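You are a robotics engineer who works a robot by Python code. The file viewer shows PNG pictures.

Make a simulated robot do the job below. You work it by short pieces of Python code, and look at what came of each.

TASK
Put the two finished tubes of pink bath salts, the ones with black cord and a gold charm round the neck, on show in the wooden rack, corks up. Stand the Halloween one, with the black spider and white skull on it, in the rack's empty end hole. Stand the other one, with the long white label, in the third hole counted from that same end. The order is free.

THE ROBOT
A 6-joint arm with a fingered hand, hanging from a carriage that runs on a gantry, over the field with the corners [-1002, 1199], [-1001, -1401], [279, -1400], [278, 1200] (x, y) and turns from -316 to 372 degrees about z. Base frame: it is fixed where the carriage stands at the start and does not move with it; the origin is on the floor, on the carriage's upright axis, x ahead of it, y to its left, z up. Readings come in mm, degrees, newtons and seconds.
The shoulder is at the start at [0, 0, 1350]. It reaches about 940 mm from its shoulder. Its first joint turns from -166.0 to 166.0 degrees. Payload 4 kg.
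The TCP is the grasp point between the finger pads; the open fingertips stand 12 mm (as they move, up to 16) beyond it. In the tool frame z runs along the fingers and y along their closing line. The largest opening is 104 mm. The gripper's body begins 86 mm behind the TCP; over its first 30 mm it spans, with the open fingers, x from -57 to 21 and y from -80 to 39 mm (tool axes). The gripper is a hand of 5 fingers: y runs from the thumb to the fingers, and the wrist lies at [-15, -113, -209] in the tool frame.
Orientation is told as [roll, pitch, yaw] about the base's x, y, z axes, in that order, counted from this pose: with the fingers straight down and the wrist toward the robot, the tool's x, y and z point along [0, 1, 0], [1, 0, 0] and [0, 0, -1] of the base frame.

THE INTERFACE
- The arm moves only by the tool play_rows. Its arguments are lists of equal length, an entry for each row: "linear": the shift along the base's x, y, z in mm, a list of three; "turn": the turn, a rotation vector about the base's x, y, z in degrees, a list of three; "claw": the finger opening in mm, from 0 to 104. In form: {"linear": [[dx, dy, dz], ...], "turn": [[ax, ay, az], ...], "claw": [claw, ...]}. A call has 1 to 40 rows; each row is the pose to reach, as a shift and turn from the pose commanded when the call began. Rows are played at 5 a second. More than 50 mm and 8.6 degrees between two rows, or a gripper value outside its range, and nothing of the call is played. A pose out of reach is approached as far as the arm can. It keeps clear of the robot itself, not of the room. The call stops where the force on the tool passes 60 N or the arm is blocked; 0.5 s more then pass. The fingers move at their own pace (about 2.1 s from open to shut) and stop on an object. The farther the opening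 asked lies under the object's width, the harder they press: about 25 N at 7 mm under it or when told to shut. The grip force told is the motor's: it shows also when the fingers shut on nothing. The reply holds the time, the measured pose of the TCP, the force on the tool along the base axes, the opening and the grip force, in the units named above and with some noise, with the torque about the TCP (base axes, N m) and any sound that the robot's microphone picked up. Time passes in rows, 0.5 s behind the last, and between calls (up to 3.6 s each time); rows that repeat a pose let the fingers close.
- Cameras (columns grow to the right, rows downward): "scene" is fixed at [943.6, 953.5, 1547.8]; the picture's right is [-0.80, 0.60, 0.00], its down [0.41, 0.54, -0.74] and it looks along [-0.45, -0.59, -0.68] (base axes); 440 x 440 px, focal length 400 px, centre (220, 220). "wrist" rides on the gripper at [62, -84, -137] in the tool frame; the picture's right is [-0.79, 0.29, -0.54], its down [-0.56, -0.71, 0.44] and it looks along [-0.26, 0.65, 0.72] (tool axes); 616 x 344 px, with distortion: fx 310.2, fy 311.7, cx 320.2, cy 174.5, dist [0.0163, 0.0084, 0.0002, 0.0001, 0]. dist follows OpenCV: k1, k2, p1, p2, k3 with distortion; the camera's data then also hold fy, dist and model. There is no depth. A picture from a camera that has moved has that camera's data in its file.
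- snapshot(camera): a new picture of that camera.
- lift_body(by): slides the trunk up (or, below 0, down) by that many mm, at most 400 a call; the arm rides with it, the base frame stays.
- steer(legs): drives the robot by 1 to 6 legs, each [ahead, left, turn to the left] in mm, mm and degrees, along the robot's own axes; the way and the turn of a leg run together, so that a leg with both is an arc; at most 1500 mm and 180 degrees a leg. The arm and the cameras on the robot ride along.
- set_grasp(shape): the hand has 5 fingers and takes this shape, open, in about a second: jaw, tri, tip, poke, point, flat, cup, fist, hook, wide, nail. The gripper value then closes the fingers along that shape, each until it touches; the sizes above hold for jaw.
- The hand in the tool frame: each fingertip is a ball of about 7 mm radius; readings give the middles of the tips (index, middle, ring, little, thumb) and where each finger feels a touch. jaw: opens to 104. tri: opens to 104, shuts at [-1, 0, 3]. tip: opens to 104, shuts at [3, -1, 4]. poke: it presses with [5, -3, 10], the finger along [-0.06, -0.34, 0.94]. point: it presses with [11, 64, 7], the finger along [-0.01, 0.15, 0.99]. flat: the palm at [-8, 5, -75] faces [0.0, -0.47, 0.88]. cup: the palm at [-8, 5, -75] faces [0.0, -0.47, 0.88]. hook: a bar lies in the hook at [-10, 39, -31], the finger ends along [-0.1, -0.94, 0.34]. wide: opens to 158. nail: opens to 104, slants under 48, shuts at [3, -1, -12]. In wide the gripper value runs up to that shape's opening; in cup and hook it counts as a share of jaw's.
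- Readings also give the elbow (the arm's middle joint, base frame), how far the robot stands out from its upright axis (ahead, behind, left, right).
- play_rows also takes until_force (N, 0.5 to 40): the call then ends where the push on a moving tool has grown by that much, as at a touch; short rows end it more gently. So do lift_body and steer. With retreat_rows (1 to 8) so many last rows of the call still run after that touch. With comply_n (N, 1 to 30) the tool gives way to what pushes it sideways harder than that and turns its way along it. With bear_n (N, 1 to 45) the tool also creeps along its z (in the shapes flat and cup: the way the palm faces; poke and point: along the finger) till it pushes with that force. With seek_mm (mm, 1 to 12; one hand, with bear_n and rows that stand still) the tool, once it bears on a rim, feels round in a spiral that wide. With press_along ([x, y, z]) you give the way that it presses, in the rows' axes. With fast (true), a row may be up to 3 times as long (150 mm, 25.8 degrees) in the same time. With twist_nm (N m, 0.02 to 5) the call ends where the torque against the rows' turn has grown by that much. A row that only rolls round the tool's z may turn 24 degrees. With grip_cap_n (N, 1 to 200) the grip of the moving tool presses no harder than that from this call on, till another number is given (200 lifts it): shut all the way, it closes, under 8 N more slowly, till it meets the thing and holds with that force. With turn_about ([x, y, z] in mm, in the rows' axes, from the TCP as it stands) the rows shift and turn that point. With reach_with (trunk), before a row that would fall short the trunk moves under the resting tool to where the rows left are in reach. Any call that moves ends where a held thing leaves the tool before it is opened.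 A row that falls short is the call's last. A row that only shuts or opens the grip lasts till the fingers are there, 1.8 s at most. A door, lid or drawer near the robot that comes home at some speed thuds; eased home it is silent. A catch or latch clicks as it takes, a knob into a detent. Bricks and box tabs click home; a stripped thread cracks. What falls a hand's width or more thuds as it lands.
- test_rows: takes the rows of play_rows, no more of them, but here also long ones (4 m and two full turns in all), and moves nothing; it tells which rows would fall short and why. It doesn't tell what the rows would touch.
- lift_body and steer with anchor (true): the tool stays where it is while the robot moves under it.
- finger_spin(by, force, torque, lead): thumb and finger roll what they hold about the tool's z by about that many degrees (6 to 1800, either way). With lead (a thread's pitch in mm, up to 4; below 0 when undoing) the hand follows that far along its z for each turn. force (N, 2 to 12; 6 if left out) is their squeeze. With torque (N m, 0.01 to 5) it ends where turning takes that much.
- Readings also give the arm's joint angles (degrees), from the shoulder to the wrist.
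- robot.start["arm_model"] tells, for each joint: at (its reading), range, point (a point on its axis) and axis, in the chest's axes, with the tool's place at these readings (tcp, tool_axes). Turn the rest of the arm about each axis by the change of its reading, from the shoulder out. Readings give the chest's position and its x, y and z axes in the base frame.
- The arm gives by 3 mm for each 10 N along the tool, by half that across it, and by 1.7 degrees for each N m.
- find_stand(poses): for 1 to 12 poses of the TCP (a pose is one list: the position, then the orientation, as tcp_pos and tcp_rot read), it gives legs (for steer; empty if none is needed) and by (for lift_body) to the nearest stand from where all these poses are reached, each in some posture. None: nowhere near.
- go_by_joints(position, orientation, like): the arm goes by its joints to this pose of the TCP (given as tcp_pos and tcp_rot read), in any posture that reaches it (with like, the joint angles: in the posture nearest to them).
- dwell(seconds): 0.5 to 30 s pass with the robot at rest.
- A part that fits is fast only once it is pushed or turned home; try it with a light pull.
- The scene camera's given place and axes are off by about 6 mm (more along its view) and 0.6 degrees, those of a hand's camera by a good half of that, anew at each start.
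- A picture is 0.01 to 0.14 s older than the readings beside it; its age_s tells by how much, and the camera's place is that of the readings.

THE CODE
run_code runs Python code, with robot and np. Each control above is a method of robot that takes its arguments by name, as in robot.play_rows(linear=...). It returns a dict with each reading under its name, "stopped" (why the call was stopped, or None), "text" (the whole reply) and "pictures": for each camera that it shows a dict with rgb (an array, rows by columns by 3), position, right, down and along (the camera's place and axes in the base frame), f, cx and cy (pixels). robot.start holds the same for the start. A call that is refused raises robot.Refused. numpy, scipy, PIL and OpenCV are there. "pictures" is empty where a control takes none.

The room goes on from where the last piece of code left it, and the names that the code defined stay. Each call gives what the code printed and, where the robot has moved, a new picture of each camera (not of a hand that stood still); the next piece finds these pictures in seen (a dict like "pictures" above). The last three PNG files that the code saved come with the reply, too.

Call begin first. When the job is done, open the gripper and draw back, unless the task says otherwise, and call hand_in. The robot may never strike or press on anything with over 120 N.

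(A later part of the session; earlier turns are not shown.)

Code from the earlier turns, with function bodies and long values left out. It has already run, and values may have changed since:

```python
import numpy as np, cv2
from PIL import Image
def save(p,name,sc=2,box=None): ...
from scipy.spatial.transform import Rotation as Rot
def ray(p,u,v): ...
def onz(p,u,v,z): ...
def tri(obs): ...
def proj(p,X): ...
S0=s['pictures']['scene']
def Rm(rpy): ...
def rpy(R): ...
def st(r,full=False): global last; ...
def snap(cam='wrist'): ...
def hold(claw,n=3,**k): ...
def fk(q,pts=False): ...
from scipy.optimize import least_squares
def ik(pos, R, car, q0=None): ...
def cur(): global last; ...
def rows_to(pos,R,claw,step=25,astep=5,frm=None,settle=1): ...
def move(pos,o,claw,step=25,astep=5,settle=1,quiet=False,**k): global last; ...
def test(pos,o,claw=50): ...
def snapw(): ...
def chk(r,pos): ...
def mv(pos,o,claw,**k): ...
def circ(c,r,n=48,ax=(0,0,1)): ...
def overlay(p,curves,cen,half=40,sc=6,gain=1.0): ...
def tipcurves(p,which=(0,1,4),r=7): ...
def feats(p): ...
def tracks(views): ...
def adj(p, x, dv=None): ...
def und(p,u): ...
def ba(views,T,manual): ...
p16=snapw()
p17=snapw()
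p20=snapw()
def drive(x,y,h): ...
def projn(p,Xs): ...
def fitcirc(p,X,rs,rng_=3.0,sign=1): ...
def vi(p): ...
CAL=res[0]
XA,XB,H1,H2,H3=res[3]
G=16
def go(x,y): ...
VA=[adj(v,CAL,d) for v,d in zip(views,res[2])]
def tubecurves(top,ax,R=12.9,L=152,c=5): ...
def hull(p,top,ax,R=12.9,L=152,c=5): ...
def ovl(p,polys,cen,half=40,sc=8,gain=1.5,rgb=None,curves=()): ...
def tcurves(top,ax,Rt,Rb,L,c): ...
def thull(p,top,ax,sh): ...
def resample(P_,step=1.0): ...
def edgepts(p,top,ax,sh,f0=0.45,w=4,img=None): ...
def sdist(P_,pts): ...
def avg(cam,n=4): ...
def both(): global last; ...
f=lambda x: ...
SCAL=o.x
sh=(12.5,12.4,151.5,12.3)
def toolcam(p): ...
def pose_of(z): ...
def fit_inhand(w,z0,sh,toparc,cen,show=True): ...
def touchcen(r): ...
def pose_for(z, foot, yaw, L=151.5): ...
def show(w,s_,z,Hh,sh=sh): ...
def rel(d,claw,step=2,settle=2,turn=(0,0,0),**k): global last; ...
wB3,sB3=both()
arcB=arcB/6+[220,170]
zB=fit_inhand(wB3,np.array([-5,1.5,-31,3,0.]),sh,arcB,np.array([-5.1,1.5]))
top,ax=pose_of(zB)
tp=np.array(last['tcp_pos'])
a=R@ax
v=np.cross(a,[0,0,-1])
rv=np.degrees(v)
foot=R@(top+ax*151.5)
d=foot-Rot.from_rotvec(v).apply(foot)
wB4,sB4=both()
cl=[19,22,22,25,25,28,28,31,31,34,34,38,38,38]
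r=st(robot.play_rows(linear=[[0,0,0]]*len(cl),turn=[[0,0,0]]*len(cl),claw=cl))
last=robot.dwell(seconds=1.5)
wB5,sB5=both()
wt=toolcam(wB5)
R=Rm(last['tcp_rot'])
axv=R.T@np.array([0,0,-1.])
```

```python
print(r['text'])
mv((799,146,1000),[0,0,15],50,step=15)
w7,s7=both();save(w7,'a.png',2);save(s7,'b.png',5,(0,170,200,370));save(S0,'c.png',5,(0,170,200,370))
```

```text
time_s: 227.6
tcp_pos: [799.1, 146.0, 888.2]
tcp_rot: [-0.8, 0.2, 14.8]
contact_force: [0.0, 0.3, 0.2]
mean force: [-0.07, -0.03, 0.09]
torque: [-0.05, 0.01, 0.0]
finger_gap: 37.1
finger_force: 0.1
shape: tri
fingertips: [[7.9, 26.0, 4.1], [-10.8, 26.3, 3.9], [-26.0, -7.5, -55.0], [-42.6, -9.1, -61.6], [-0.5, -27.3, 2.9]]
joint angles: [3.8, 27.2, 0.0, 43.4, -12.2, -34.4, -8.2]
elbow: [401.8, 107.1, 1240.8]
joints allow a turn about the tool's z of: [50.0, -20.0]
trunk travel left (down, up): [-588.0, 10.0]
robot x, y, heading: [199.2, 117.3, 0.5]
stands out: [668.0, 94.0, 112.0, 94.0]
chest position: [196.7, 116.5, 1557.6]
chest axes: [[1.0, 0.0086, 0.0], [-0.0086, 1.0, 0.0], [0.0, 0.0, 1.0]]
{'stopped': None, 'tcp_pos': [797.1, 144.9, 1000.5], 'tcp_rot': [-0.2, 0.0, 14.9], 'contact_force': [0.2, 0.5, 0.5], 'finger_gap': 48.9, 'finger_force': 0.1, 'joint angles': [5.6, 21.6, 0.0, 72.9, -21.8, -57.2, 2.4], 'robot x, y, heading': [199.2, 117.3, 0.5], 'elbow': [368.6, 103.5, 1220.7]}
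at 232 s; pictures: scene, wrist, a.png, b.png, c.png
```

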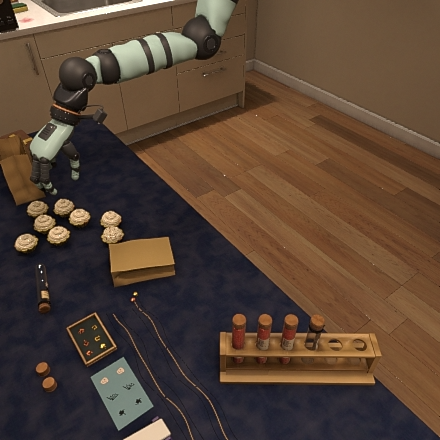

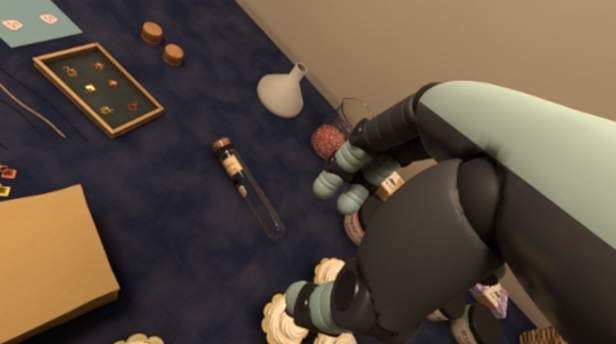

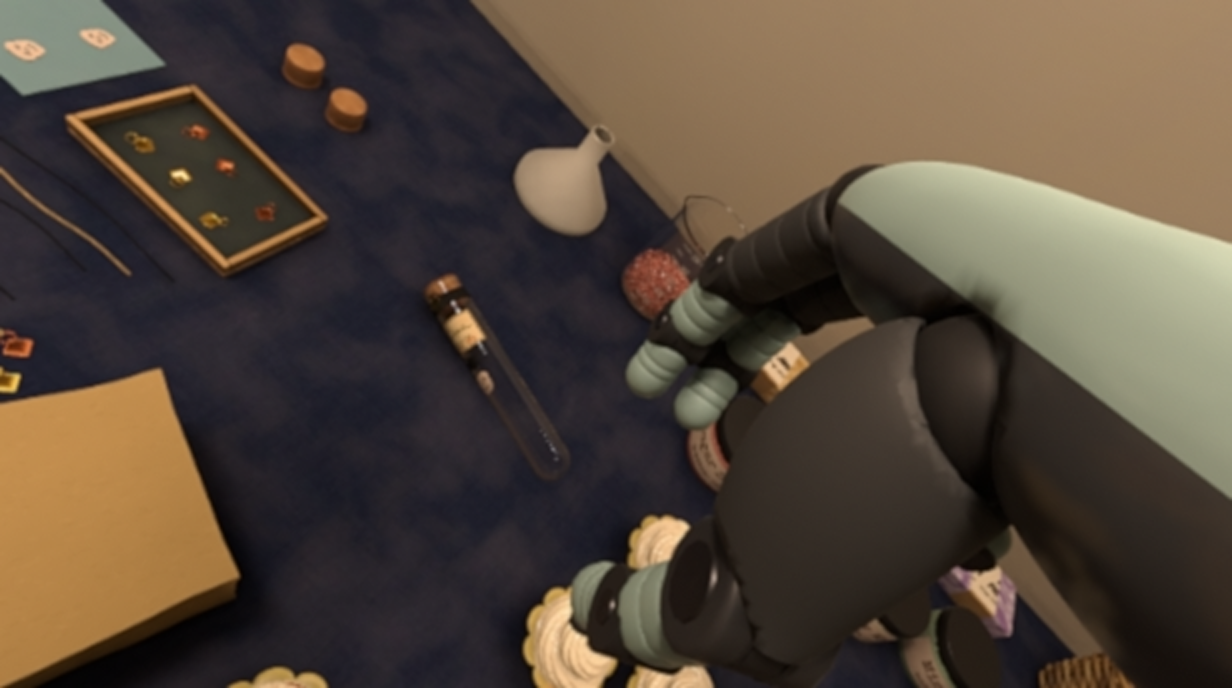

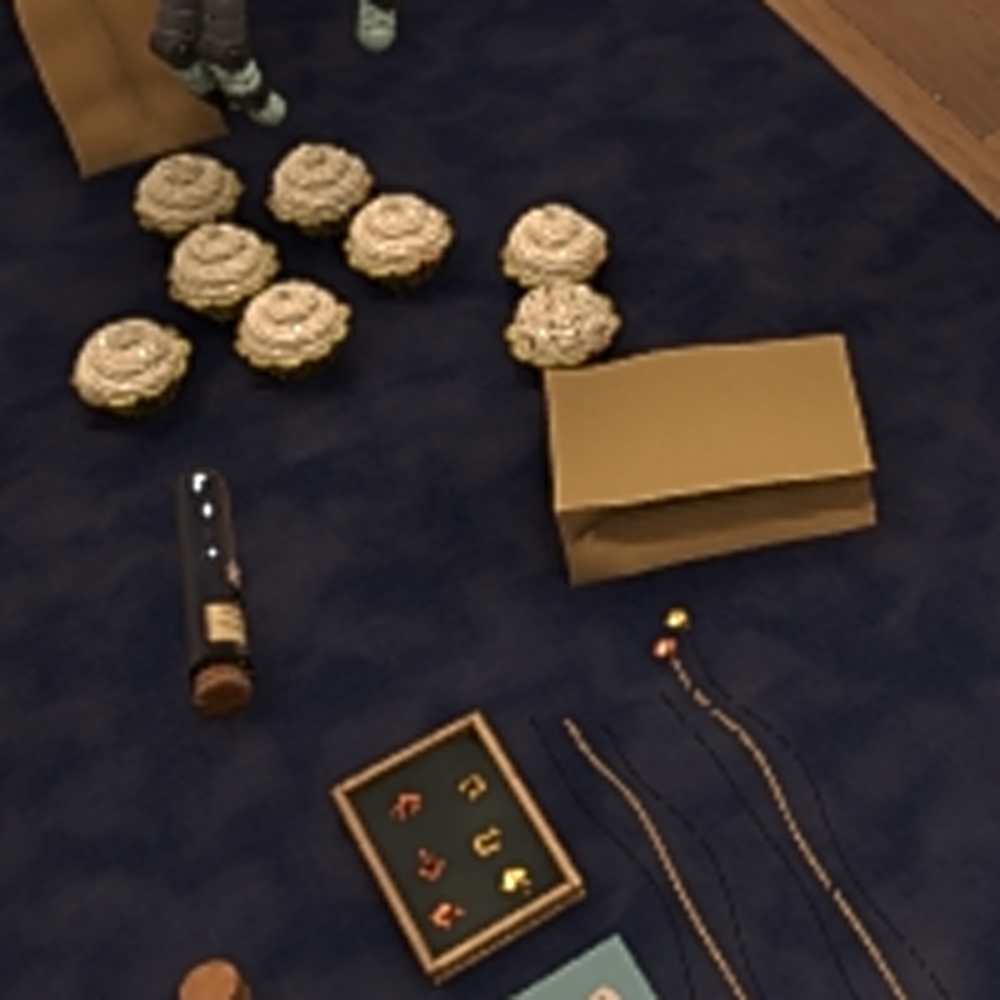

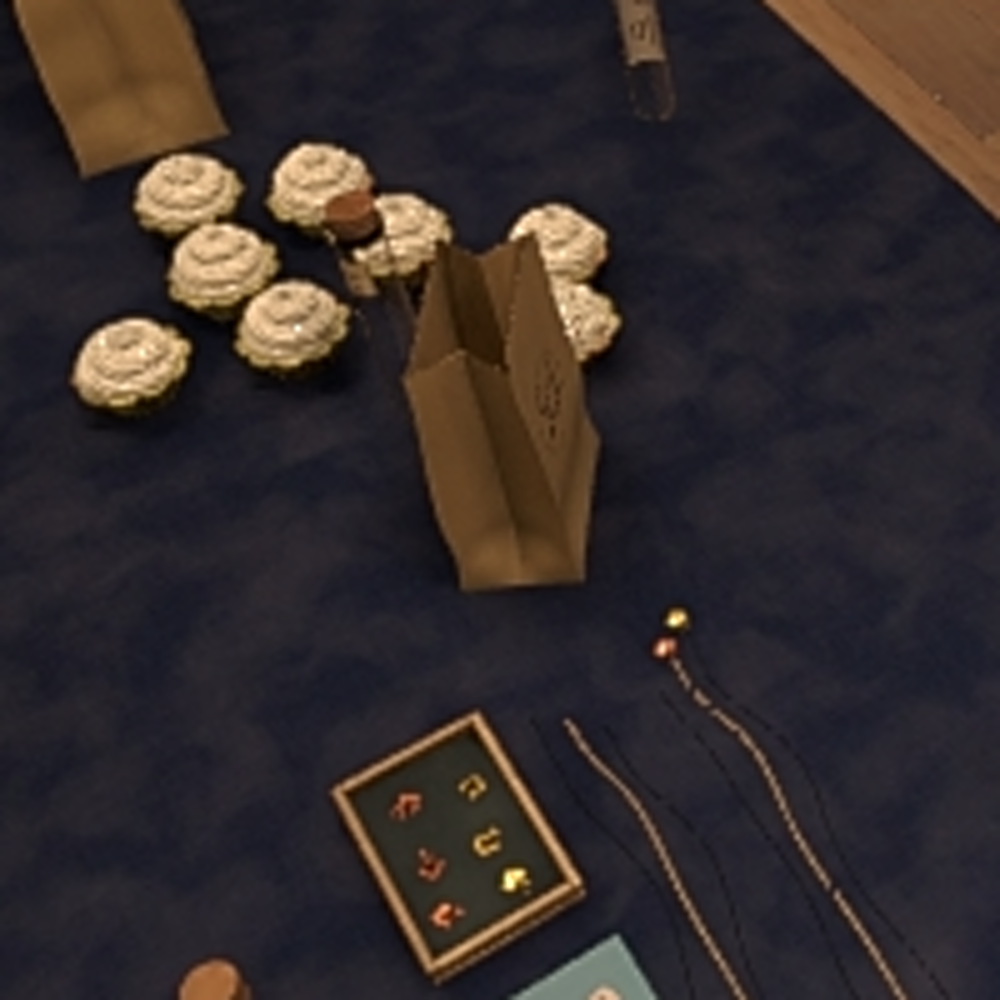

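```python
mv((760,220,1020),[0,0,15],50);w8,s8=both();save(w8,'a.png',2)
mv((660,200,1000),[0,0,0],50);w9,s9=both();save(w9,'b.png',2)
mv((600,230,960),[0,0,-15],50);w10,s10=both();save(w10,'c.png',2)
print(np.abs(s10['rgb'][255:320,25:65].astype(int)-s7['rgb'][255:320,25:65]).mean())
```

```text
{'stopped': None, 'tcp_pos': [760.0, 219.3, 1019.0], 'tcp_rot': [0.2, -0.3, 14.8], 'contact_force': [0.6, 0.0, -0.5], 'finger_gap': 48.9, 'finger_force': 0.0, 'joint angles': [-4.6, 15.6, 0.0, 84.8, -13.1, -62.9, 4.1], 'robot x, y, heading': [199.2, 117.3, 0.5], 'elbow': [333.1, 128.3, 1206.5]}
{'stopped': None, 'tcp_pos': [661.3, 199.1, 999.4], 'tcp_rot': [0.0, -0.2, -0.1], 'contact_force': [0.4, 0.0, 0.7], 'finger_gap': 48.9, 'finger_force': 0.1, 'joint angles': [-14.9, -0.3, 0.0, 101.9, 21.0, -63.8, -6.7], 'robot x, y, heading': [199.3, 117.3, 0.5], 'elbow': [232.1, 127.1, 1181.4]}
{'stopped': None, 'tcp_pos': [599.1, 229.4, 961.8], 'tcp_rot': [0.2, 0.3, -14.4], 'contact_force': [0.3, 0.3, 0.2], 'finger_gap': 49.0, 'finger_force': 0.0, 'joint angles': [-34.6, -3.1, 0.0, 98.6, 55.4, -56.6, -7.2], 'robot x, y, heading': [199.2, 117.3, 0.5], 'elbow': [211.9, 126.3, 1181.2]}
0.47846153846153844
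at 238 s; pictures: scene, wrist, a.png, b.png, c.png
```

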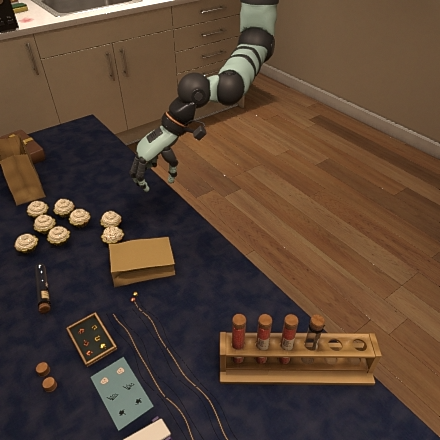

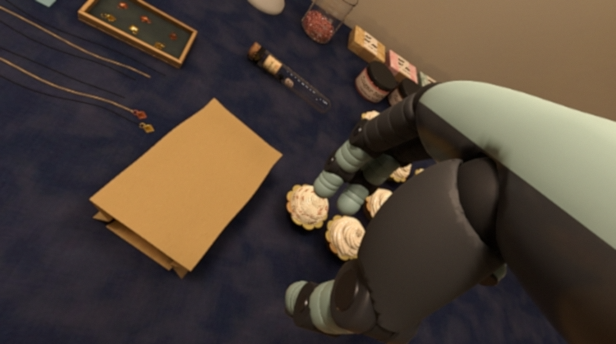

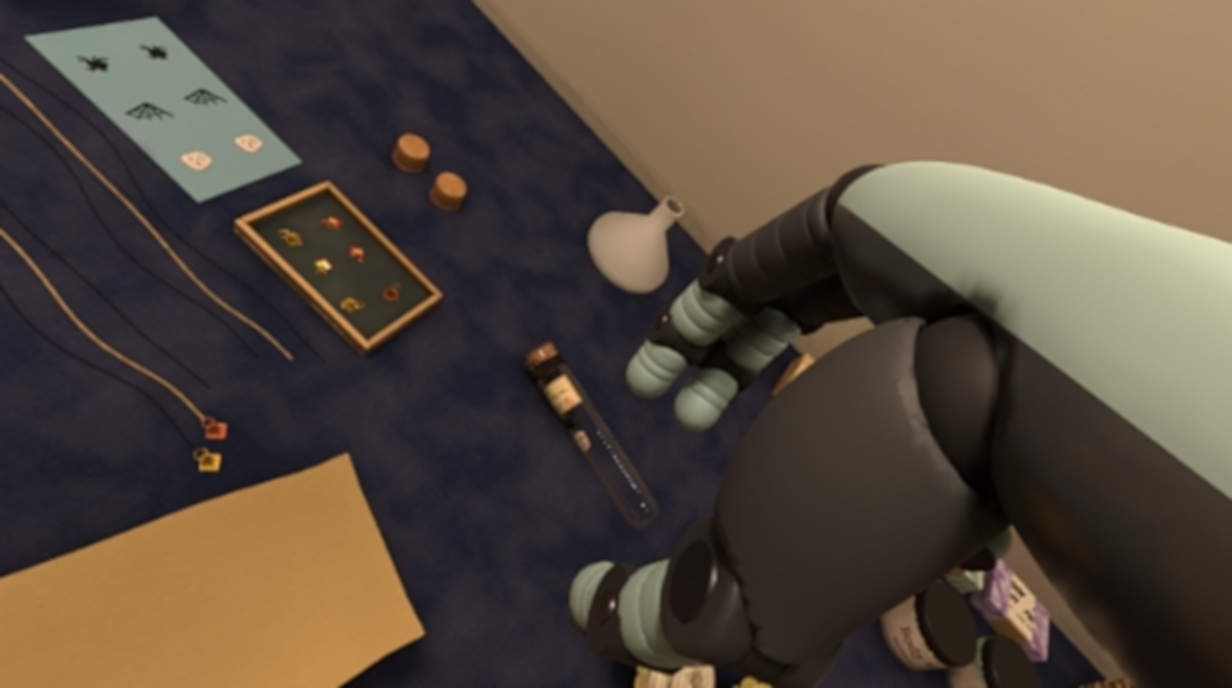

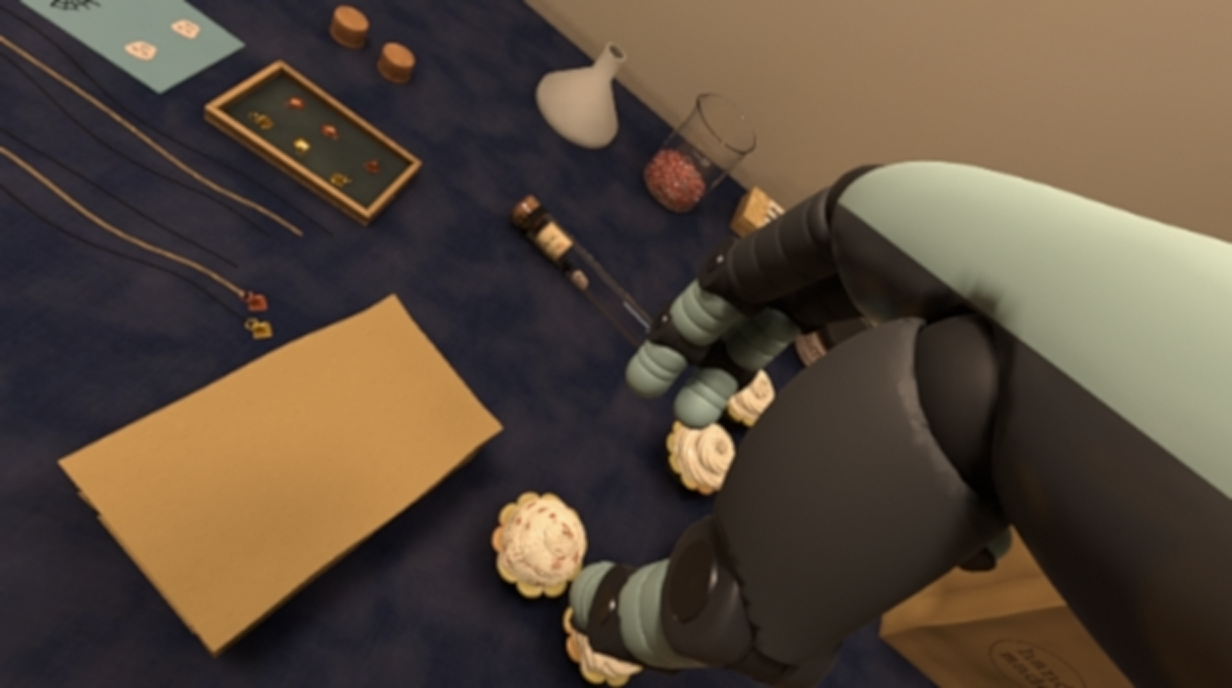

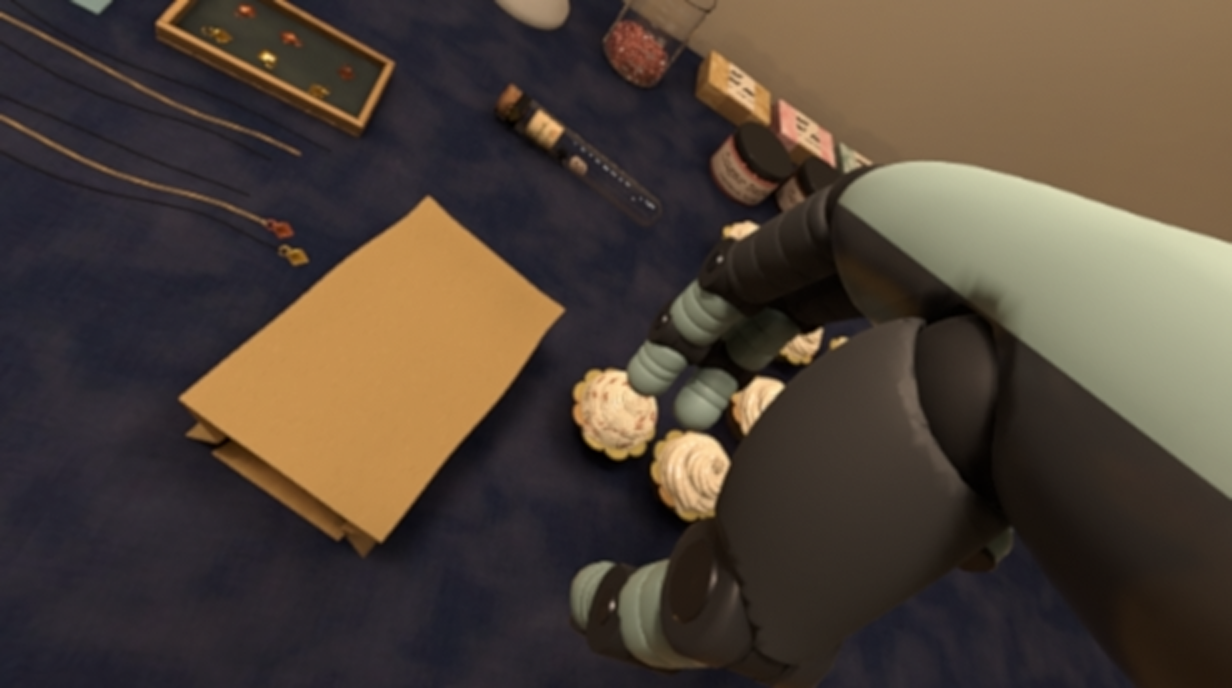

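```python
C7,C8,C9,C10=[adj(w,CAL) for w in (w7,w8,w9,w10)];SC=adj(S0,SCAL)
def t2(o): return tri([(p,u/2,v/2) if p is not SC else (p,u/5,170+v/5) for p,u,v in o])
now=dict(botback_far=[(C7,161,369),(C8,348,453),(C9,393,294),(C10,429,196),(SC,558,511)],
 botback_near=[(C7,240,577),(C8,425,634),(C9,503,429),(C10,565,310),(SC,545,370)],
 topback_far=[(C9,59,462),(C10,179,399),(SC,875,468)],
 topback_near=[(C9,215,655),(C10,380,543),(SC,843,334)],
 topfront_far=[(C10,186,436),(SC,875,523)])
NOW={}
for k,o in now.items(): NOW[k],e=t2(o);print(k,NOW[k],e)
print('topfront_near',onz(C10,364/2,556/2,767),'botfront_far',onz(SC,572/5,170+586/5,767))
V=lambda p:VA[vi(p)]
org_=dict(topback_near=[(V(p16),385,362),(V(p17),279,226),(V(p20),398,499),(SC,441,239)],
 topfront_near=[(V(p16),254,408),(V(p17),96,253),(V(p20),224,592),(SC,535,233)],
 topback_far=[(V(p16),265,159),(V(p20),249,237),(SC,404,379)],
 topfront_far=[(V(p16),124,172),(V(p20),55,268),(SC,506,368)],
 botfront_near=[(V(p16),210,522),(V(p17),104,442),(V(p20),180,659)],
 botfront_far=[(V(p16),121,358),(V(p17),7,258),(V(p20),77,459),(SC,584,581)])
ORG={}
for k,o in org_.items(): ORG[k],e=t2(o);print('org',k,ORG[k],e)
print('org botback_far',onz(SC,463/5,170+589/5,767),'botback_near',onz(V(p17),252/2,392/2,767))
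for nm,o in dict(cork=[(C7,440,283),(C8,540,350),(C9,522,205),(C10,505,97),(SC,223,694)],foot=[(C7,551,459),(C8,640,510),(C10,646,208),(SC,203,492)]).items(): print(nm,t2(o))
```

```text
botback_far [786.2 298.1 825.2] [0.7, 1.1, 0.7, 0.4, 0.5]
botback_near [750.2 208.3 826.7] [0.8, 0.9, 1.0, 0.7, 0.1]
topback_far [643.6 355.  811.6] [0.5, 0.5, 0.1]
topback_near [606.7 264.7 812.7] [1.1, 1.3, 0.5]
topfront_far [645.1 352.3 768.1] [0.5, 0.5]
topfront_near [611.  263.8 767. ] botfront_far [788.1 295.5 767. ]
org topback_near [778.4 186.6 916.7] [0.6, 0.4, 0.9, 1.8]
org topfront_near [738.8 210.9 916.8] [0.3, 0.6, 0.9, 0.4]
org topback_far [828.6 269.4 917.6] [0.4, 0.2, 0.3]
org topfront_far [788.9 292.6 919.4] [0.3, 0.7, 1.0]
org botfront_near [733.7 213.9 770.5] [0.4, 0.5, 0.4]
org botfront_far [783.1 297.1 768.9] [1.1, 0.1, 1.1, 1.0]
org botback_far [832.5 264.7 767. ] botback_near [784.7 184.8 767. ]
cork (array([949.9, 271.4, 784.5]), [1.4, 1.4, 1.2, 0.4, 0.2])
foot (array([916.5, 137.9, 782.2]), [0.6, 1.5, 1.1, 1.1])
at 238 s; pictures: none, as the robot has not moved
```

```python
up=np.array([0,0,1.])
def Rlie(az,al):
    a=np.array([np.cos(np.radians(az)),np.sin(np.radians(az)),0]);c,s_=np.cos(np.radians(al)),np.sin(np.radians(al))
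    x=a*c-up*s_;z=-up*c-a*s_;return np.c_[x,np.cross(z,x),z]
def Rup(haz,al):
    h=np.array([np.cos(np.radians(haz)),np.sin(np.radians(haz)),0]);c,s_=np.cos(np.radians(al)),np.sin(np.radians(al))
    x=up*c+h*s_;z=h*c-up*s_;return np.c_[x,np.cross(z,x),z]
def path(poses,n=6):
    out=[poses[0]]
    for (p0,Ra),(p1,Rb) in zip(poses,poses[1:]):
        rv=Rot.from_matrix(Rb@Ra.T).as_rotvec()
        for t in np.arange(1,n+1)/n: out.append((np.array(p0)*(1-t)+np.array(p1)*t,Rot.from_rotvec(rv*t).as_matrix()@Ra))
    return out
def links(q,car):
    Rz=Rot.from_euler('z',car[2],degrees=True).as_matrix()
    return [Rz@P_+np.array([car[0],car[1],car[3]]) for P_ in fk(q,True)]
def runpath(poses,car,q0,n=6,verbose=False):
    q=np.array(q0,float);Q=[];E=[];EL=[]
    for p_,R_ in path(poses,n):
        q,e,el=ik(p_,R_,car,q);Q.append(q);E.append(e);EL.append(el)
        if verbose: print(np.array(p_),q,e,el,links(q,car)[4])
    Q=np.array(Q);return max(E),abs(Q[:,4]).max(),Q[:,5].min(),Q[:,3].min(),Q[:,3].max(),min(e[2] for e in EL),abs(Q[:,6]).max()
al=30
for car in [(275,y,h,z) for y,h in [(250,0),(400,-15),(520,-25)] for z in (1150,1250,1350)]:
  for hz in (30,60,76):
    ps=[((941,236,900),Rlie(76,al)),((941,236,781),Rlie(76,al)),((941,236,860),Rlie(76,al)),((880,300,1000),Rup(hz,al))]
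    print(car,hz,np.round(runpath(ps,car,[-10,30,0,70,40,-50,20],4),0))
```

```text
(275, 250, 0, 1150) 30 [ 42.  84. -67.  33. 122. 856.  71.]
(275, 250, 0, 1150) 60 [  42.   84. -104.   33.  116.  879.   71.]
(275, 250, 0, 1150) 76 [  42.   84. -115.   33.  109.  898.   71.]
(275, 250, 0, 1250) 30 [  1.  84. -65.  39. 118. 909.  66.]
(275, 250, 0, 1250) 60 [ 43.  84. -99.  39. 114. 955.  66.]
(275, 250, 0, 1250) 76 [  51.   84. -115.   39.  105.  976.   66.]
(275, 250, 0, 1350) 30 [ 11.  65. -58.   9. 109. 984.  54.]
(275, 250, 0, 1350) 60 [ 11.  65. -72.   9. 102. 994.  91.]
(275, 250, 0, 1350) 76 [  11.   68.  -74.    9.   88. 1022.   93.]
(275, 400, -15, 1150) 30 [ 23.  84. -84.  61. 123. 839.  87.]
(275, 400, -15, 1150) 60 [  22.   84. -115.   61.  108.  905.   87.]
(275, 400, -15, 1150) 76 [  65.   84. -115.   61.  105.  914.   87.]
(275, 400, -15, 1250) 30 [  0.  71. -75.  50. 118. 898.  80.]
(275, 400, -15, 1250) 60 [  52.   84. -115.   50.  104.  979.   71.]
(275, 400, -15, 1250) 76 [  72.   84. -115.   50.  100.  988.   71.]
(275, 400, -15, 1350) 30 [  2.  53. -63.  11. 108. 983.  74.]
(275, 400, -15, 1350) 60 [   2.   65.  -68.   11.   89. 1020.   93.]
(275, 400, -15, 1350) 76 [   2.   79.  -67.   11.   76. 1057.   86.]
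(275, 520, -25, 1150) 30 [ 16.  84. -95.  58. 110. 901.  83.]
(275, 520, -25, 1150) 60 [  52.   84. -115.   58.   98.  925.   83.]
(275, 520, -25, 1150) 76 [  93.   84. -115.   58.   92.  925.   83.]
(275, 520, -25, 1250) 30 [  0.  53. -75.  45. 107. 923. 103.]
(275, 520, -25, 1250) 60 [  71.   84. -115.   45.   94.  993.   64.]
(275, 520, -25, 1250) 76 [  98.   84. -115.   45.   87.  998.   80.]
(275, 520, -25, 1350) 30 [ 12.  38. -60.  11.  98. 999.  84.]
(275, 520, -25, 1350) 60 [  12.   72.  -61.   11.   69. 1066.   85.]
(275, 520, -25, 1350) 76 [  12.   79.  -63.   11.   62. 1080.   63.]
at 238 s; pictures: none, as the robot has not moved
```

```python
for car in [(275,400,-15,1300),(275,450,-18,1300),(275,400,-15,1320)]:
  for hz in (20,35):
    ps=[((941,236,900),Rlie(76,al)),((941,236,781),Rlie(76,al)),((941,236,880),Rlie(76,al)),((900,280,1010),Rup(hz,al))]
    print(car,hz,np.round(runpath(ps,car,[-10,30,0,70,40,-50,20],4),0))
runpath(ps,(275,420,-15,1310),[-10,30,0,70,40,-50,20],3,True)
print('rack')
for zc in (1250,1310):
 for dist in (600,700):
  for hz in (-30,0,20,45):
    az=hz-41;car=(478-dist*np.cos(np.radians(az)),784-dist*np.sin(np.radians(az)),az,zc)
    ps=[((478,784,1010),Rup(hz,al)),((478,784,890),Rup(hz,al))]
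    print(np.round(car),hz,np.round(runpath(ps,car,[0,30,0,90,0,-60,50],3),0))
```

```text
(275, 400, -15, 1300) 20 [  0.  62. -66.  39. 110. 948.  60.]
(275, 400, -15, 1300) 35 [  0.  62. -73.  39. 108. 952.  89.]
(275, 450, -18, 1300) 20 [  0.  55. -67.  38. 108. 949.  65.]
(275, 450, -18, 1300) 35 [  0.  55. -73.  38. 103. 962.  94.]
(275, 400, -15, 1320) 20 [  0.  58. -64.  32. 108. 964.  58.]
(275, 400, -15, 1320) 35 [  0.  58. -71.  32. 106. 968.  86.]
[941 236 900] [-14.9  44.2   0.   57.6  57.7 -51.  -57.7] 0.0 [ 563.8  419.2 1066.5] [ 812.2  418.6 1080. ]
[941.  236.  860.3] [-14.3  42.5   0.   53.   51.1 -47.4 -49.7] 0.0 [ 556.5  416.7 1058.1] [ 804.9  413.9 1044.2]
[941.  236.  820.7] [-13.8  42.    0.   46.3  45.2 -42.6 -42.1] 0.0 [ 554.4  414.2 1055.9] [ 799.1  409.1 1010.9]
[941. 236. 781.] [-13.3  43.5   0.   35.9  39.8 -35.9 -34.4] 0.0 [ 560.8  411.3 1063.1] [795.4 404.2 980.7]
[941. 236. 814.] [-13.7  42.1   0.   44.8  44.3 -41.6 -40.9] 0.0 [ 554.8  413.7 1056.2] [ 798.3  408.3 1005.6]
[941. 236. 847.] [-14.2  42.2   0.   51.   49.1 -45.9 -47.2] 0.0 [ 555.1  415.9 1056.5] [ 802.7  412.3 1032.7]
[941. 236. 880.] [-14.6  43.2   0.   55.5  54.3 -49.3 -53.6] 0.0 [ 559.5  418.  1061.5] [ 808.3  416.3 1061.7]
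[927.3 250.7 923.3] [ -7.6  33.7   0.   81.8  39.8 -68.  -23.6] 0.0 [ 512.7  389.2 1018. ] [ 748.9  358.6 1090. ]
[913.7 265.3 966.7] [  6.9  25.1   0.   97.1 -22.7 -68.3  53.9] 0.0 [454.2 347.7 985.4] [ 665.8  262.5 1084.7]
[ 900.  280. 1010.] [ 11.5  17.7   0.  105.3 -32.5 -53.4  89.5] 0.0 [409.2 353.  963.3] [ 612.   251.7 1065.7]
rack
[ 283. 1351.  -71. 1250.] -30 [  0.  29. -68. 109. 121. 880.  93.]
[  25. 1178.  -41. 1250.] 0 [  0.  29. -68. 109. 121. 880.  93.]
[ -82.  999.  -21. 1250.] 20 [  0.  29. -68. 109. 121. 880.  93.]
[-121.  742.    4. 1250.] 45 [  0.  29. -68. 109. 121. 880.  93.]
[ 250. 1446.  -71. 1250.] -30 [  0.  12. -61.  89. 100. 911.  79.]
[ -50. 1243.  -41. 1250.] 0 [  0.  12. -61.  89. 100. 911.  79.]
[-176. 1035.  -21. 1250.] 20 [  0.  12. -61.  89. 100. 911.  79.]
[-220.  735.    4. 1250.] 45 [  0.  12. -61.  89. 100. 911.  79.]
[ 283. 1351.  -71. 1310.] -30 [  0.  15. -58. 101. 116. 937.  80.]
[  25. 1178.  -41. 1310.] 0 [  0.  15. -58. 101. 116. 937.  80.]
[ -82.  999.  -21. 1310.] 20 [  0.  15. -58. 101. 116. 937.  80.]
[-121.  742.    4. 1310.] 45 [  0.  15. -58. 101. 116. 937.  80.]
[ 250. 1446.  -71. 1310.] -30 [  0.   9. -52.  80.  95. 967.  75.]
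[ -50. 1243.  -41. 1310.] 0 [  0.   9. -52.  80.  95. 967.  75.]
[-176. 1035.  -21. 1310.] 20 [  0.   9. -52.  80.  95. 967.  75.]
[-220.  735.    4. 1310.] 45 [  0.   9. -52.  80.  95. 967.  75.]
at 238 s; pictures: none, as the robot has not moved
```

```python
mv((680,150,1020),[0,0,0],50)
go(270,420)
st(robot.steer(legs=[[0,0,-15-last['robot x, y, heading'][2]]]))
def car(): return (*last['robot x, y, heading'],last['chest position'][2])
print(car(),last['tcp_pos'])
R30=Rlie(76,30)
print(runpath([(last['tcp_pos'],Rm(last['tcp_rot'])),((840,240,950),R30)],car(),last['joint angles'],4,True))
q=[-15,30,0,60,40,-40,-30]
for zc in (1557,1480,1400,1310):
    q,e,el=ik((840,240,950),R30,(*car()[:3],zc),q);print(zc,q,e,el)
```

```text
{'stopped': None, 'tcp_pos': [681.1, 152.2, 1020.3], 'tcp_rot': [-0.2, 0.0, -0.5], 'contact_force': [0.1, 0.9, -0.9], 'finger_gap': 49.0, 'finger_force': 0.1, 'joint angles': [-4.9, 1.8, 0.0, 103.0, 9.9, -67.6, -4.7], 'robot x, y, heading': [199.2, 117.3, 0.5], 'elbow': [247.1, 121.3, 1182.5]}
{'stopped': None, 'tcp_pos': [753.0, 451.1, 1019.5], 'tcp_rot': [-0.3, 0.0, -0.5], 'contact_force': [-1.4, 0.4, 0.3], 'finger_gap': 49.0, 'finger_force': 0.1, 'joint angles': [-5.0, 1.8, 0.0, 103.0, 10.0, -67.6, -4.7], 'robot x, y, heading': [266.8, 418.3, 0.4], 'elbow': [317.0, 419.7, 1184.2]}
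{'stopped': None, 'tcp_pos': [743.2, 320.6, 1019.1], 'tcp_rot': [-0.3, 0.0, -15.9], 'contact_force': [-0.5, 0.0, 0.3], 'finger_gap': 49.0, 'finger_force': 0.0, 'joint angles': [-4.9, 1.7, 0.0, 103.0, 9.8, -67.6, -4.5], 'robot x, y, heading': [264.7, 416.1, -15.2], 'elbow': [316.2, 405.3, 1183.0]}
(264.7, 416.1, -15.2, 1557.4) [743.2, 320.6, 1019.1]
[ 743.2  320.6 1019.1] [ -5.3   2.1   0.  102.5  10.1 -67.5  -4.7] 0.0 [ 315.4  407.2 1183.2] [ 559.2  364.6 1208.9]
[ 767.4  300.5 1001.8] [ -9.9   7.2   0.   93.5  26.8 -62.1 -20.5] 0.0 [ 348.6  408.2 1189.2] [ 596.2  385.1 1198. ]
[791.6 280.3 984.5] [-12.2  12.5   0.   82.9  34.8 -54.8 -29. ] 0.0 [ 382.3  409.8 1198.5] [ 630.4  396.6 1184.1]
[815.8 260.1 967.3] [-13.4  18.2   0.   70.2  38.6 -46.2 -33.1] 0.0 [ 417.9  411.3 1212.1] [ 662.6  403.7 1167.7]
[840. 240. 950.] [-14.1  25.5   0.   53.5  40.2 -35.7 -33.9] 0.0 [ 460.1  412.4 1234.1] [ 694.3  408.  1150.1]
(0.0, np.float64(40.15433849845696), np.float64(-67.48747025379512), np.float64(53.473462619707576), np.float64(102.49793566209473), np.float64(1183.1619956682975), np.float64(33.94353235948315))
1557 [-14.1  25.4   0.   53.6  40.2 -35.8 -34. ] 0.0 [ 460.   412.4 1233.7]
1480 [-15.3  24.5   0.   69.9  51.1 -46.6 -48.5] 0.0 [ 454.7  416.5 1153.5]
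1400 [-16.7  28.3   0.   80.1  67.  -53.7 -67.5] 0.0 [ 476.1  421.4 1087. ]
1310 [-17.1  35.2   0.   87.5  84.  -56.5 -89.1] 9.8 [ 511.8  424.4 1024.4]
at 243 s; pictures: scene, wrist
```

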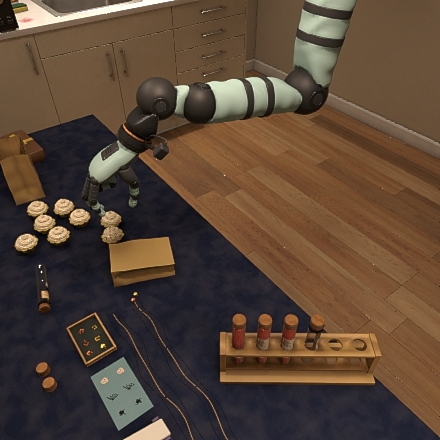

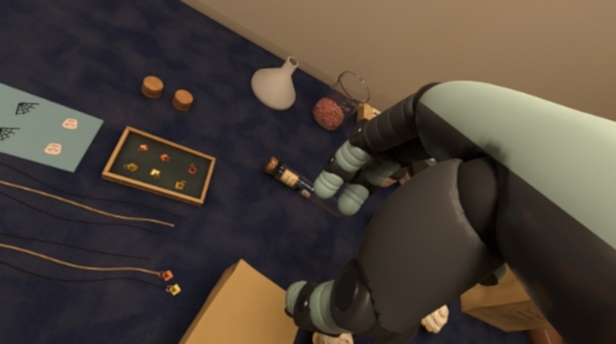

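```python
mv((840,240,950),R30,50,step=15,astep=4)
r=st(robot.lift_body(by=-130,anchor=True))
mv((900,200,900),R30,50,step=15)
w11,s11=both();save(w11,'a.png',2)
mv((935,236,900),R30,50,step=15)
r=st(robot.lift_body(by=1310-last['chest position'][2],anchor=True));print(r['chest position'])
w12,s12=both();save(w12,'b.png',2)
```

```text
{'stopped': None, 'tcp_pos': [837.6, 240.4, 951.8], 'tcp_rot': [-30.1, 0.0, -14.3], 'contact_force': [-0.2, 0.0, -0.2], 'finger_gap': 49.0, 'finger_force': 0.0, 'joint angles': [-14.1, 24.9, 0.0, 54.7, 40.8, -36.2, -34.5], 'robot x, y, heading': [264.8, 416.1, -15.3], 'elbow': [455.8, 413.8, 1233.1]}
{'stopped': None, 'tcp_pos': [837.4, 240.0, 952.0], 'tcp_rot': [-30.0, -0.1, -14.2], 'contact_force': [0.0, 0.2, 0.2], 'finger_gap': 49.0, 'finger_force': 0.1, 'joint angles': [-16.2, 26.1, 0.0, 78.3, 61.8, -51.9, -61.3], 'robot x, y, heading': [264.7, 416.1, -15.3], 'elbow': [465.5, 420.2, 1106.6]}
{'stopped': None, 'tcp_pos': [901.8, 201.8, 899.3], 'tcp_rot': [-30.0, -0.2, -14.2], 'contact_force': [-0.3, 0.2, 0.5], 'finger_gap': 49.0, 'finger_force': 0.0, 'joint angles': [-10.1, 36.1, 0.0, 49.9, 40.3, -40.7, -40.2], 'robot x, y, heading': [264.7, 416.1, -15.3], 'elbow': [517.9, 393.7, 1146.1]}
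{'stopped': None, 'tcp_pos': [935.6, 234.4, 899.3], 'tcp_rot': [-30.0, 0.0, -13.7], 'contact_force': [-0.3, 0.1, -0.2], 'finger_gap': 49.0, 'finger_force': 0.0, 'joint angles': [-13.5, 43.8, 0.0, 35.4, 39.6, -35.7, -34.3], 'robot x, y, heading': [264.7, 416.1, -15.3], 'elbow': [553.5, 410.4, 1181.3]}
{'stopped': None, 'tcp_pos': [935.7, 234.9, 900.0], 'tcp_rot': [-30.0, 0.0, -13.7], 'contact_force': [0.6, -0.4, -1.4], 'finger_gap': 49.0, 'finger_force': 0.0, 'joint angles': [-15.1, 44.2, 0.0, 57.0, 56.7, -50.7, -56.8], 'robot x, y, heading': [264.7, 416.1, -15.3], 'elbow': [554.7, 416.1, 1069.8]}
[267.0, 418.1, 1313.6]
at 255 s; pictures: scene, wrist, a.png, b.png
```

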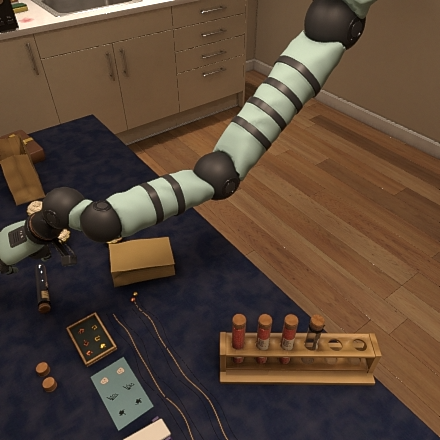

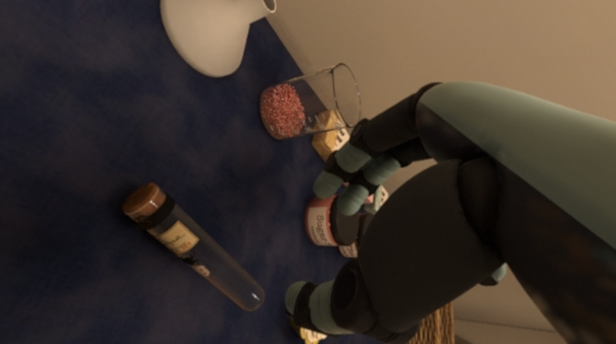

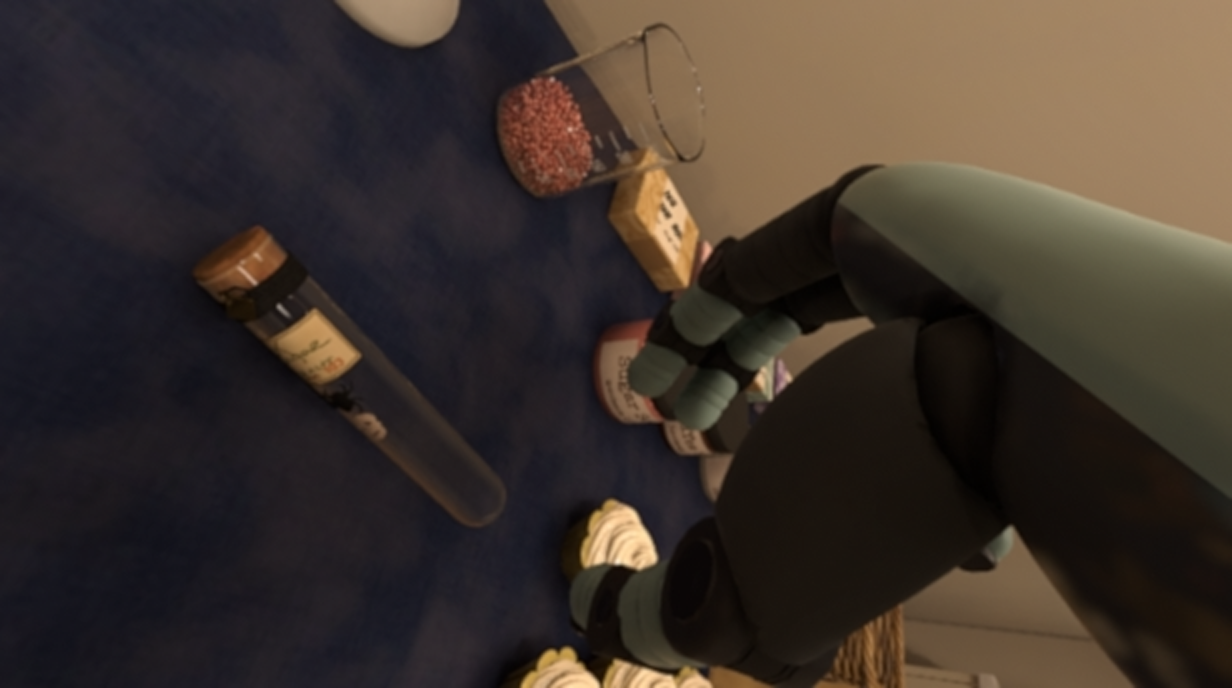

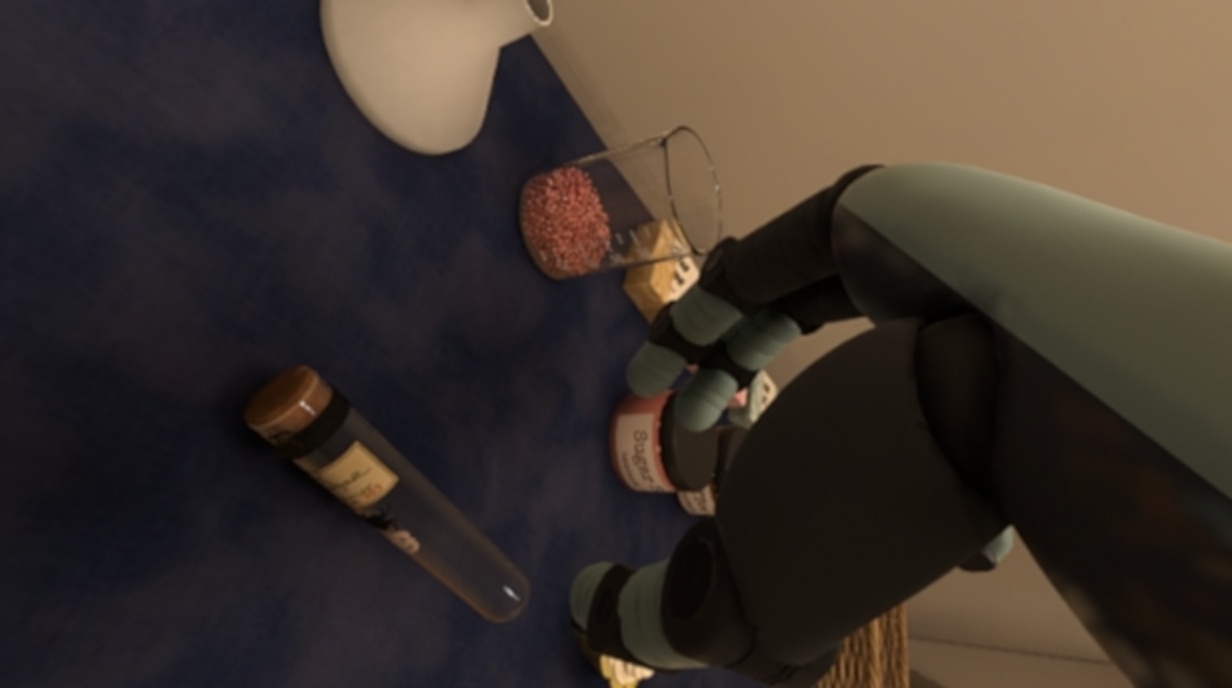

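```python
mv((941,236,840),R30,50,step=12)
w13,s13=both()
C11,C12,C13=[adj(w,CAL) for w in (w11,w12,w13)]
def lie(z): 
    top=np.array(z[:3]);a=np.array([np.cos(np.radians(z[3])),np.sin(np.radians(z[3])),0]);return top,-a
zl=np.array([949.9,271.4,781,76.])
vs=[C11,C12,C13,C7,C8]
for it in range(3):
    top,ax=lie(zl);E=[edgepts(v,top,ax,sh,f0=0.45,w=4 if it==0 else 2.5) for v in vs]
    Ec=[(C11,(227/2,252/2)),(C12,(277/2,395/2))]
    f=lambda z:np.r_[np.concatenate([sdist(thull(v,*lie(z),sh),e) for v,e in zip(vs,E)]),np.concatenate([3*(proj(v,z[:3])-u) for v,u in Ec])]
    zl=least_squares(f,zl,loss='soft_l1',f_scale=.5,jac=lambda z:np.array([(f(z+np.eye(4)[i]*.1)-f(z-np.eye(4)[i]*.1))/.2 for i in range(4)]).T).x
    print(zl,np.median(abs(f(zl))))
top,ax=lie(zl)
Image.fromarray(np.hstack([ovl(v,[thull(v,top,ax,sh)],proj(v,top+ax*60),110,3,1.7,curves=[circ(top,12.2,48,ax)]) for v in vs[:3]])).save('a.png')
```

```text
{'stopped': None, 'tcp_pos': [939.5, 236.8, 840.1], 'tcp_rot': [-30.0, 0.1, -14.3], 'contact_force': [-0.1, 0.2, 0.0], 'finger_gap': 49.0, 'finger_force': 0.0, 'joint angles': [-14.5, 43.8, 0.0, 45.8, 47.1, -43.5, -43.7], 'robot x, y, heading': [264.7, 416.1, -15.3], 'elbow': [554.9, 414.5, 1069.5]}
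[952.8 271.8 779.   75.5] 0.6289466610783387
[953.  271.8 778.2  75.6] 0.6129501735774427
[953.  271.8 778.2  75.7] 0.6854602083887062
at 257 s; pictures: scene, wrist, a.png
```

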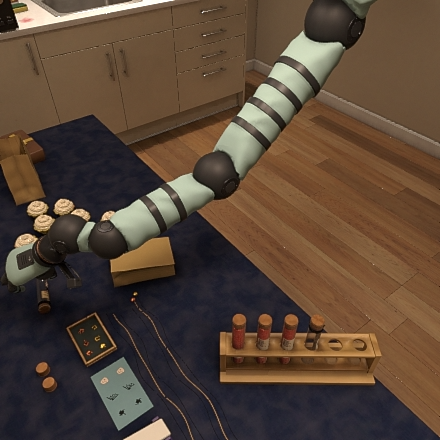

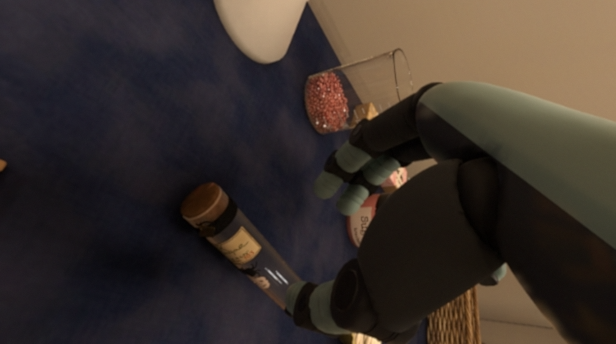

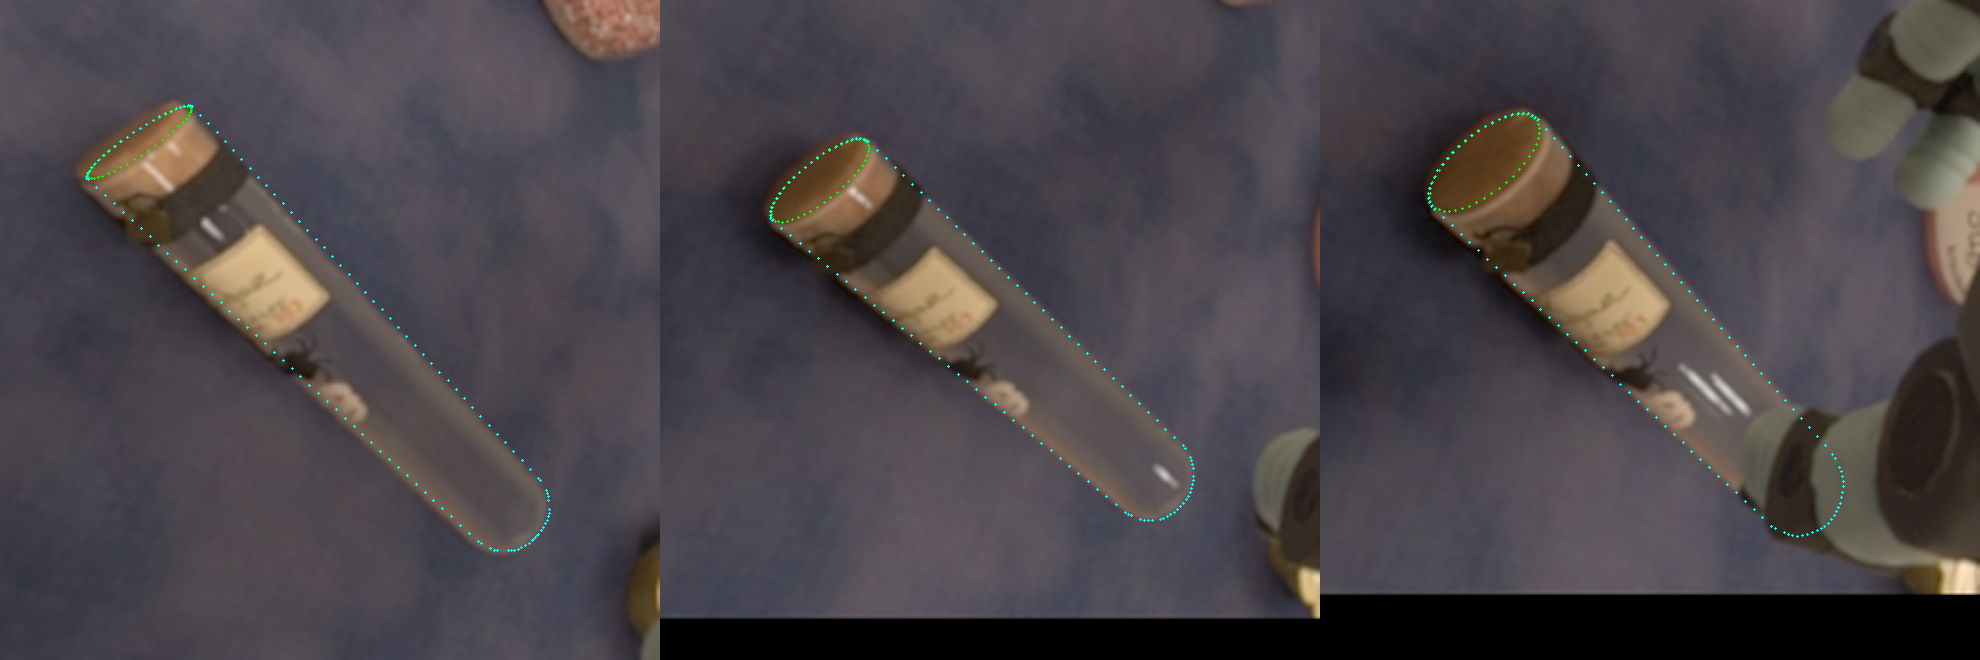

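```python
al=25;RB=Rlie(75.7,al);top,ax=lie([953,272,779.5,75.7]);gT=np.array([-0.7,0.3,3.])
gW=top+ax*38;pg=gW-RB@gT;print(pg,rpy(RB))
mv(pg+[0,0,22],RB,44,step=8,astep=2)
r=move(pg+[0,0,8],RB,44,step=2,settle=2,until_force=2)
w14,s14=both();C14=adj(w14,CAL)
Image.fromarray(ovl(C14,[thull(C14,top,ax,sh)],(320,240),100,5,1.9,curves=[circ(top,12.2,48,ax)])).save('a.png')
r=rel([0,0,-12],44,step=0.6,until_force=1.5);print(r['fingertips'])
tp=np.array(r['tcp_pos']);R=Rm(r['tcp_rot']);print([tp+R@np.array(t) for t in r['fingertips']], tp+R@gT)
```

```text
[943.8 237.1 781.9] [-25.    0.  -14.3]
{'stopped': None, 'tcp_pos': [944.2, 236.1, 803.6], 'tcp_rot': [-25.1, 0.0, -13.9], 'contact_force': [-0.7, 0.0, -0.1], 'finger_gap': 44.5, 'finger_force': 0.0, 'joint angles': [-11.9, 43.2, 0.0, 41.7, 36.8, -42.4, -33.4], 'robot x, y, heading': [264.7, 416.1, -15.3], 'elbow': [550.0, 398.6, 1066.5]}
{'stopped': None, 'tcp_pos': [944.0, 238.7, 789.5], 'tcp_rot': [-25.2, 0.0, -14.4], 'contact_force': [-0.6, 0.6, -0.8], 'finger_gap': 44.5, 'finger_force': 0.0, 'joint angles': [-11.9, 44.3, 0.0, 37.0, 35.5, -39.5, -30.5], 'robot x, y, heading': [264.7, 416.1, -15.3], 'elbow': [556.3, 401.4, 1068.6]}
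None [944.3, 238.2, 778.1] [-25.2, 0.1, -14.4] F [0.7, 0.3, 0.5] [0.33, 0.41, -0.04] T [0.02, 0.0, 0.02] 44.5 0.1 None
[[7.7, 29.8, 3.7], [-10.0, 29.2, 3.7], [-26.0, -7.5, -55.0], [-42.6, -9.1, -61.6], [-0.4, -30.7, 3.2]]
[array([974.5, 236. , 771.4]), array([969.9, 220.6, 779. ]), array([937.1, 239.9, 838.9]), array([932.5, 228.5, 852. ]), array([914.1, 244.2, 775.4])] [944.1 236.3 775.7]
at 266 s; pictures: scene, wrist, a.png
```

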